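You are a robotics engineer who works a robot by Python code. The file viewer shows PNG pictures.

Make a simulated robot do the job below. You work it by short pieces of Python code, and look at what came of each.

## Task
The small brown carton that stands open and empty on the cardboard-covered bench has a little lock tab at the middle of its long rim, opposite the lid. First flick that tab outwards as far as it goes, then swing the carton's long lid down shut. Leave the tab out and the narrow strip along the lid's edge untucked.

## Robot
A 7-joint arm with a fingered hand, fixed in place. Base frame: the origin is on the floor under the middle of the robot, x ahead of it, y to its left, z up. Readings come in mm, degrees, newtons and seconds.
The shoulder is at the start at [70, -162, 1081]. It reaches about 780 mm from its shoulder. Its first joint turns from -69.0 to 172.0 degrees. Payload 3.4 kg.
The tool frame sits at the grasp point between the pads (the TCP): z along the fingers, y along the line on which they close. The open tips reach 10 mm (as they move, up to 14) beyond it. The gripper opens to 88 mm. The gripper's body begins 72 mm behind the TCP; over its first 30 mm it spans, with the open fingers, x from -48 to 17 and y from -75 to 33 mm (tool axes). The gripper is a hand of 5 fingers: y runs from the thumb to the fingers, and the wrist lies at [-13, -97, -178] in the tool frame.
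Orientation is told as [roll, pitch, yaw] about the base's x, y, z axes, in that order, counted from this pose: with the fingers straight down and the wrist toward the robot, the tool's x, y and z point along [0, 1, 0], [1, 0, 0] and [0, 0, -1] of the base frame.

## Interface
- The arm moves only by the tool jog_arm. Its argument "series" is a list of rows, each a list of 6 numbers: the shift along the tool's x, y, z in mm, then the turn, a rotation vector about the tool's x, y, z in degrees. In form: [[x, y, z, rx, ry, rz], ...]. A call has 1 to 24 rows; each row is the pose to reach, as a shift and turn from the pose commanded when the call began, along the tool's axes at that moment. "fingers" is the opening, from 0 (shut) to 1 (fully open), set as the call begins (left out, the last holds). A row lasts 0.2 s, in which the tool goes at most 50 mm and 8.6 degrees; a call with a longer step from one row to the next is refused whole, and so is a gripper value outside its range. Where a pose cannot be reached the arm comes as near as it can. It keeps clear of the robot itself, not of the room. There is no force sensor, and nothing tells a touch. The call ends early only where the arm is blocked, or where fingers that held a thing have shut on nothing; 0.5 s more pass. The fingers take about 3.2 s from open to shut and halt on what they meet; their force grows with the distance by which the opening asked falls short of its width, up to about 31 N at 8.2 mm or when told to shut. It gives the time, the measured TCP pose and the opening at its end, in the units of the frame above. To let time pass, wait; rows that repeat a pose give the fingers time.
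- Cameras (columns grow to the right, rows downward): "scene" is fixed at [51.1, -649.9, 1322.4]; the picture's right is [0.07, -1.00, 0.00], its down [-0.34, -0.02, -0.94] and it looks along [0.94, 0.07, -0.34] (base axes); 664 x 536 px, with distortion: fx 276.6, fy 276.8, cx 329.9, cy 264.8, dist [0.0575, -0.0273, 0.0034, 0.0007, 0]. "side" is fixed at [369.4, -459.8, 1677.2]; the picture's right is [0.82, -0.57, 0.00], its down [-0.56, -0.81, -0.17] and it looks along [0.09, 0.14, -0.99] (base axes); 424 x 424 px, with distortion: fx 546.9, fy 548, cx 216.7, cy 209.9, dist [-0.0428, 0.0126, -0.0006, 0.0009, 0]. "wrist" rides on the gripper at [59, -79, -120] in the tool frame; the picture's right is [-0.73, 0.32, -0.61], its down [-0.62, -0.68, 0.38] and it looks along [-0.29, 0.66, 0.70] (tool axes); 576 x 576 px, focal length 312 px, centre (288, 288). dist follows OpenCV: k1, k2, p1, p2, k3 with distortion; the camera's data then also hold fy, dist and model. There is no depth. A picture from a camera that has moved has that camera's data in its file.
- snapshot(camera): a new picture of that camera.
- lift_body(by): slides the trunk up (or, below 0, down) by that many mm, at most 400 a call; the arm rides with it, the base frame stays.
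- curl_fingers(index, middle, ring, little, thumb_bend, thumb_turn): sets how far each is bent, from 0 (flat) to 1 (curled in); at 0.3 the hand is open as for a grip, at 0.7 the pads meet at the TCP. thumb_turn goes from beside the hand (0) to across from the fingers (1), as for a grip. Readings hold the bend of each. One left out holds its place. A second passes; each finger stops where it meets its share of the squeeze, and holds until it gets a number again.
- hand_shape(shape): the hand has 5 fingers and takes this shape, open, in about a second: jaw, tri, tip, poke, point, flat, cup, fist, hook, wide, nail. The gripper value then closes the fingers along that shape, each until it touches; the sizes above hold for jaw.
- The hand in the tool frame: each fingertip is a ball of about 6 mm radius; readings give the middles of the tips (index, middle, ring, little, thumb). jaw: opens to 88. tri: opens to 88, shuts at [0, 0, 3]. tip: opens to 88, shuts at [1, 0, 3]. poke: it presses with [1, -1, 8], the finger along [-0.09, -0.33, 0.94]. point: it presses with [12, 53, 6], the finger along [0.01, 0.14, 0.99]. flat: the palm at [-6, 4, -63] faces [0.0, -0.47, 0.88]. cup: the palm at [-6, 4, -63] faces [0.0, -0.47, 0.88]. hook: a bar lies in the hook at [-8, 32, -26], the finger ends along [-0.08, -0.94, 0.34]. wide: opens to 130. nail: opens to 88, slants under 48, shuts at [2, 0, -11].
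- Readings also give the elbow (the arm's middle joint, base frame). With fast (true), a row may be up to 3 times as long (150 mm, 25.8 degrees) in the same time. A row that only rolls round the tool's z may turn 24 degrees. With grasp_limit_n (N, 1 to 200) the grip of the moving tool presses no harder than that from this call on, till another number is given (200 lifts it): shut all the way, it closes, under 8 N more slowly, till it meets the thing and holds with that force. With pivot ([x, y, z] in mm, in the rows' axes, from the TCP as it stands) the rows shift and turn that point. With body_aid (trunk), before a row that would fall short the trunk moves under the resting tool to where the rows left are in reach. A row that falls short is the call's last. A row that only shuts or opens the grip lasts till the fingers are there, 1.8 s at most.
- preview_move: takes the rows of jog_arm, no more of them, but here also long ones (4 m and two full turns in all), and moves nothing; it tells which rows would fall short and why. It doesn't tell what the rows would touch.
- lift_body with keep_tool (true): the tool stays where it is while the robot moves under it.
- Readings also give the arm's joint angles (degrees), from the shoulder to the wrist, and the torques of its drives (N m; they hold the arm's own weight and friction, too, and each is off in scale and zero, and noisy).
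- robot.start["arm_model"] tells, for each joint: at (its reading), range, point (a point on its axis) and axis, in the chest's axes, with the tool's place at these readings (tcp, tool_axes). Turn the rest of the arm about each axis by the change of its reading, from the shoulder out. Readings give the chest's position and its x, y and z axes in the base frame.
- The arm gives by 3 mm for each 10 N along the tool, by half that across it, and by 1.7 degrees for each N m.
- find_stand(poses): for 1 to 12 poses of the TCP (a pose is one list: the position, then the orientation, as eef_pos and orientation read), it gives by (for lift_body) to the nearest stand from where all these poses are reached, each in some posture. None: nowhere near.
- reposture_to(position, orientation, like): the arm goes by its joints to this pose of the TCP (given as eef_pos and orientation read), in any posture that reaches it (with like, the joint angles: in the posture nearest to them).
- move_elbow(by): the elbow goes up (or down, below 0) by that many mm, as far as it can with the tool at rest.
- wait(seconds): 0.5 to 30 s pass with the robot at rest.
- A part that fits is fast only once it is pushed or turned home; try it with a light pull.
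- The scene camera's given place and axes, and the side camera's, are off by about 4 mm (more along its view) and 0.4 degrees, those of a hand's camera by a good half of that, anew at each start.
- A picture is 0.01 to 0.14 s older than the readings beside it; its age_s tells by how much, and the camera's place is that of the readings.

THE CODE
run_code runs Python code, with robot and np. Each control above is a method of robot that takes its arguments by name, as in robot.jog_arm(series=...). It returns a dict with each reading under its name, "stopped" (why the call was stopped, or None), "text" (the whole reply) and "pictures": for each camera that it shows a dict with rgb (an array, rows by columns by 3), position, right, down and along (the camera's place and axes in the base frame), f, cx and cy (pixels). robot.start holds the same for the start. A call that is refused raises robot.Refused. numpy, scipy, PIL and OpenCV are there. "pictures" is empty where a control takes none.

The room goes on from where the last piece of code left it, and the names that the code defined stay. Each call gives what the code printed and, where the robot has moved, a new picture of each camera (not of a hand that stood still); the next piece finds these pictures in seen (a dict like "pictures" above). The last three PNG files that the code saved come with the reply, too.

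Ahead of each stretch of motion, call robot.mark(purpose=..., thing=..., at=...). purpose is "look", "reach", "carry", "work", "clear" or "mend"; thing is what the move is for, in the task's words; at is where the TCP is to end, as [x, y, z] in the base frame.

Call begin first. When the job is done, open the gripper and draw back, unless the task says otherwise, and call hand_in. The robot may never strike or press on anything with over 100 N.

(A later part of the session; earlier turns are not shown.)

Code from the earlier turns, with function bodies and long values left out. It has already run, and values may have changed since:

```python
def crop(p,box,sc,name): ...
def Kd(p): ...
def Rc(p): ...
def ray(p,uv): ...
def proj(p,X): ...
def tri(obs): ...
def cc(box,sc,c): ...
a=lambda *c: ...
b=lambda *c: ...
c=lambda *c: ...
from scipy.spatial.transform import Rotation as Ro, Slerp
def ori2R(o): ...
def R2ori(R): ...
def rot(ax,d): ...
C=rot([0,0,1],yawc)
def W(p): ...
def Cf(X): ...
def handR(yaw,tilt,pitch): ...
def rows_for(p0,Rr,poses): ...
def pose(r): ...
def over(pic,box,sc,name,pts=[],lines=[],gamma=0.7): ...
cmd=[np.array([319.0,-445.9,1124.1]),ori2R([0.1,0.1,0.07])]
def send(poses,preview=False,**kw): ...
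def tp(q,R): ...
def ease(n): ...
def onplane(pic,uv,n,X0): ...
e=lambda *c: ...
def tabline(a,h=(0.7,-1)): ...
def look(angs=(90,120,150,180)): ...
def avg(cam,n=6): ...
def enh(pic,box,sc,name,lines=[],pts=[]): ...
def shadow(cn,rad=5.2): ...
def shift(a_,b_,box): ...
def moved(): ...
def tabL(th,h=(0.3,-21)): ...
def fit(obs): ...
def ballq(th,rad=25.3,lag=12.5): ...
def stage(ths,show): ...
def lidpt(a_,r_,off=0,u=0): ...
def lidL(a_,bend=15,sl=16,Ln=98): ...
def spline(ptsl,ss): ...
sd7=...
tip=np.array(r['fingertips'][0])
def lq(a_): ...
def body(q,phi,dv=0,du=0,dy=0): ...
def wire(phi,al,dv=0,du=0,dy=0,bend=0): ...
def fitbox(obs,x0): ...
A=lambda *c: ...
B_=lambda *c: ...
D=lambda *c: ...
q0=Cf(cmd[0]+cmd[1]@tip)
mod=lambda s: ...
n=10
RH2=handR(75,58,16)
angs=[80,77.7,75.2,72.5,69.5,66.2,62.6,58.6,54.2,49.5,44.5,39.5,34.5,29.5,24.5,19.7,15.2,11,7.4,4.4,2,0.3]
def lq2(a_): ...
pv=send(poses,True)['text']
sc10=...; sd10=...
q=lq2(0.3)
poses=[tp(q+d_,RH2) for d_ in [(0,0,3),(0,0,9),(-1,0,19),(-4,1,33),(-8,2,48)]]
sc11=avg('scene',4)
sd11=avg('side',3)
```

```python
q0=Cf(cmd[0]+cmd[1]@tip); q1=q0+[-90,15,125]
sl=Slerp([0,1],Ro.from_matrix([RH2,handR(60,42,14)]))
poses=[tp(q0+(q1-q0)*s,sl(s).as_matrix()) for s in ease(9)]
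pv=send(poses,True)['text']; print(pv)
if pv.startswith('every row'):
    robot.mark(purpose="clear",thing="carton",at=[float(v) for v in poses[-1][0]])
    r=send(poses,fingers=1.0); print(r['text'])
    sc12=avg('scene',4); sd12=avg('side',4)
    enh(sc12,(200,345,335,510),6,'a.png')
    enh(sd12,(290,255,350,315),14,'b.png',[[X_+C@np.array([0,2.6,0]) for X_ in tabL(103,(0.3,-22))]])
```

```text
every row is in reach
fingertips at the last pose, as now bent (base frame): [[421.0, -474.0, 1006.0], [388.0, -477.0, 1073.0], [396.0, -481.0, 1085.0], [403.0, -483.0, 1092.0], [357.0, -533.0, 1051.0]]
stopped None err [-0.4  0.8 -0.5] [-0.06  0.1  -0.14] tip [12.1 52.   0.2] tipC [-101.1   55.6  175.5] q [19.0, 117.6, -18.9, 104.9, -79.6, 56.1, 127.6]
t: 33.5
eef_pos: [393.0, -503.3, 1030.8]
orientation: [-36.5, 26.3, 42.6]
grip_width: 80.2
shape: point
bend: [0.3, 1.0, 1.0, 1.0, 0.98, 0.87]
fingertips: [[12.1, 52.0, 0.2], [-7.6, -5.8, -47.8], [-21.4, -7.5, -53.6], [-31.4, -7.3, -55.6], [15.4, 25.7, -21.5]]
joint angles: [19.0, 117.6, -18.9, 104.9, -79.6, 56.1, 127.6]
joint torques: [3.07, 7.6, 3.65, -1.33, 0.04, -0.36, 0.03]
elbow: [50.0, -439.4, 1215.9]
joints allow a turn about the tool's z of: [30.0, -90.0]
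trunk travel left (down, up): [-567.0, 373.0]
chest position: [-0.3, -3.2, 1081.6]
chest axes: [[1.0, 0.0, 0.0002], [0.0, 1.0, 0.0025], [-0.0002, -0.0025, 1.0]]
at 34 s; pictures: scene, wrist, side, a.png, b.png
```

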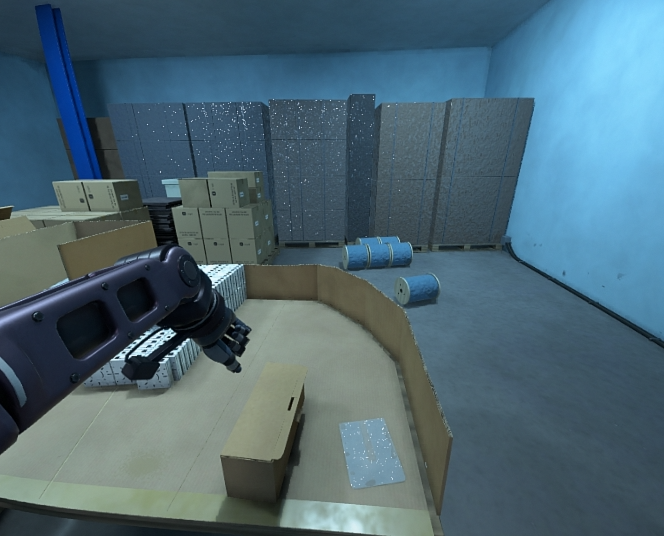

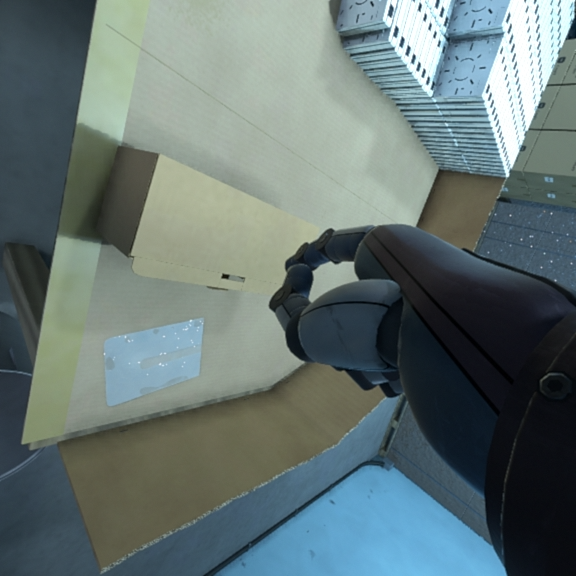

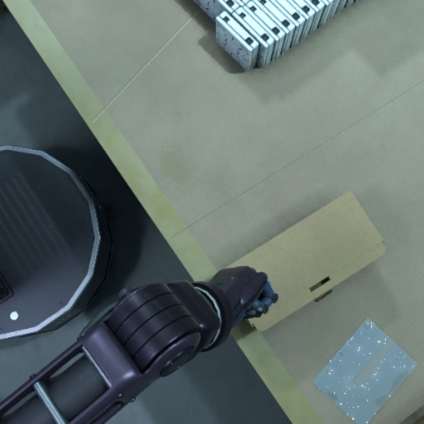

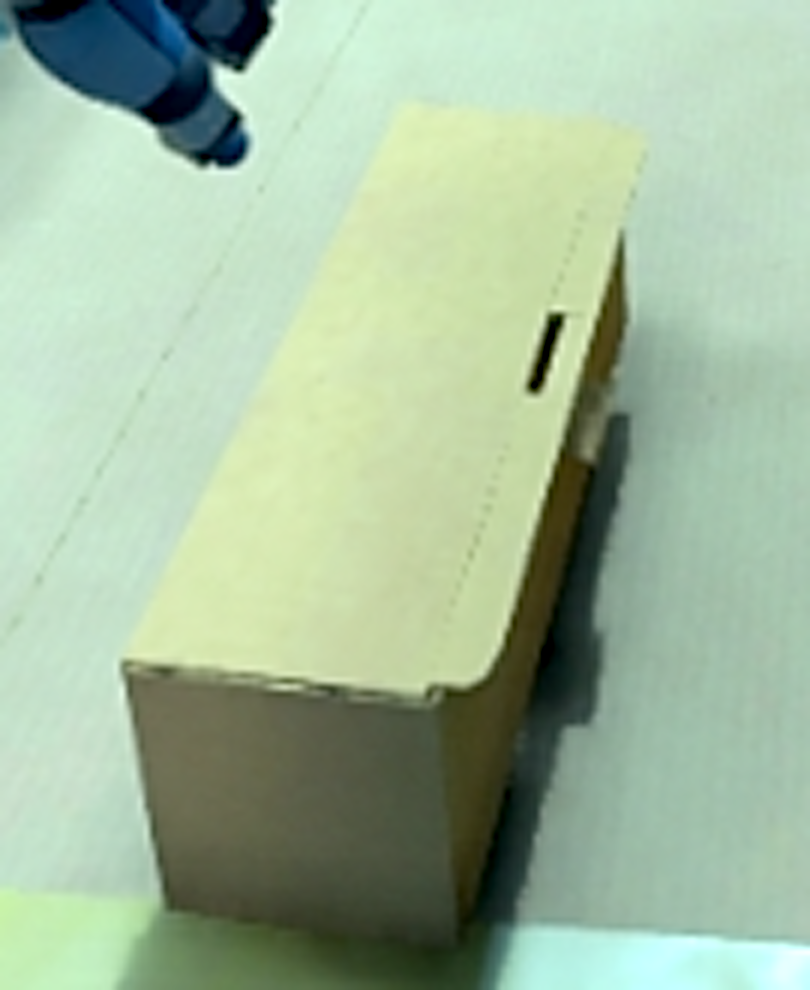

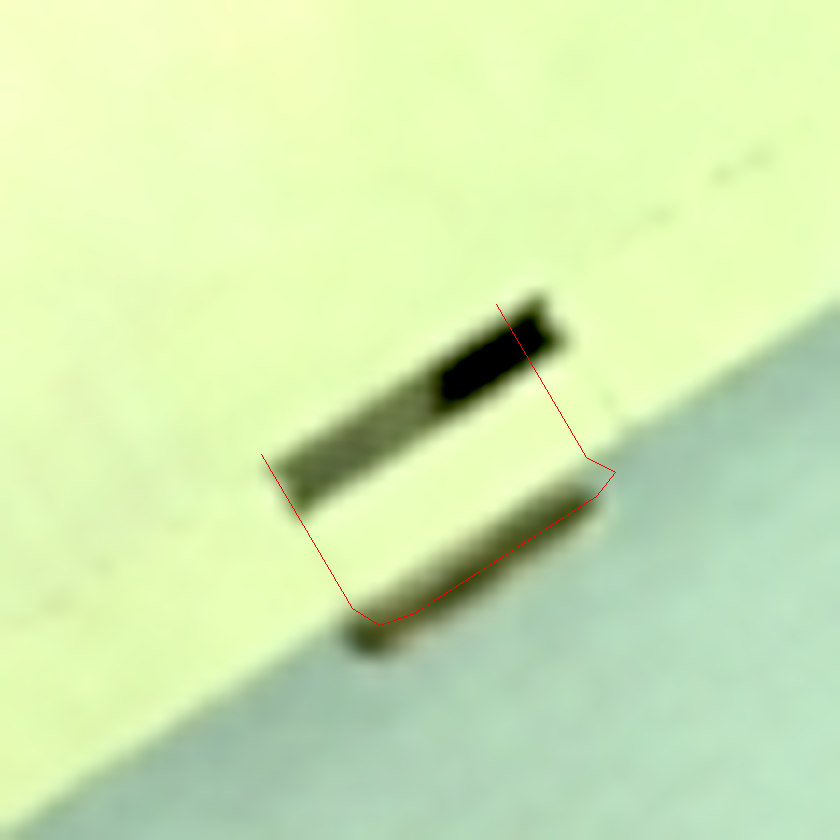

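Request:
hand_in()

```text
Handed in.
```

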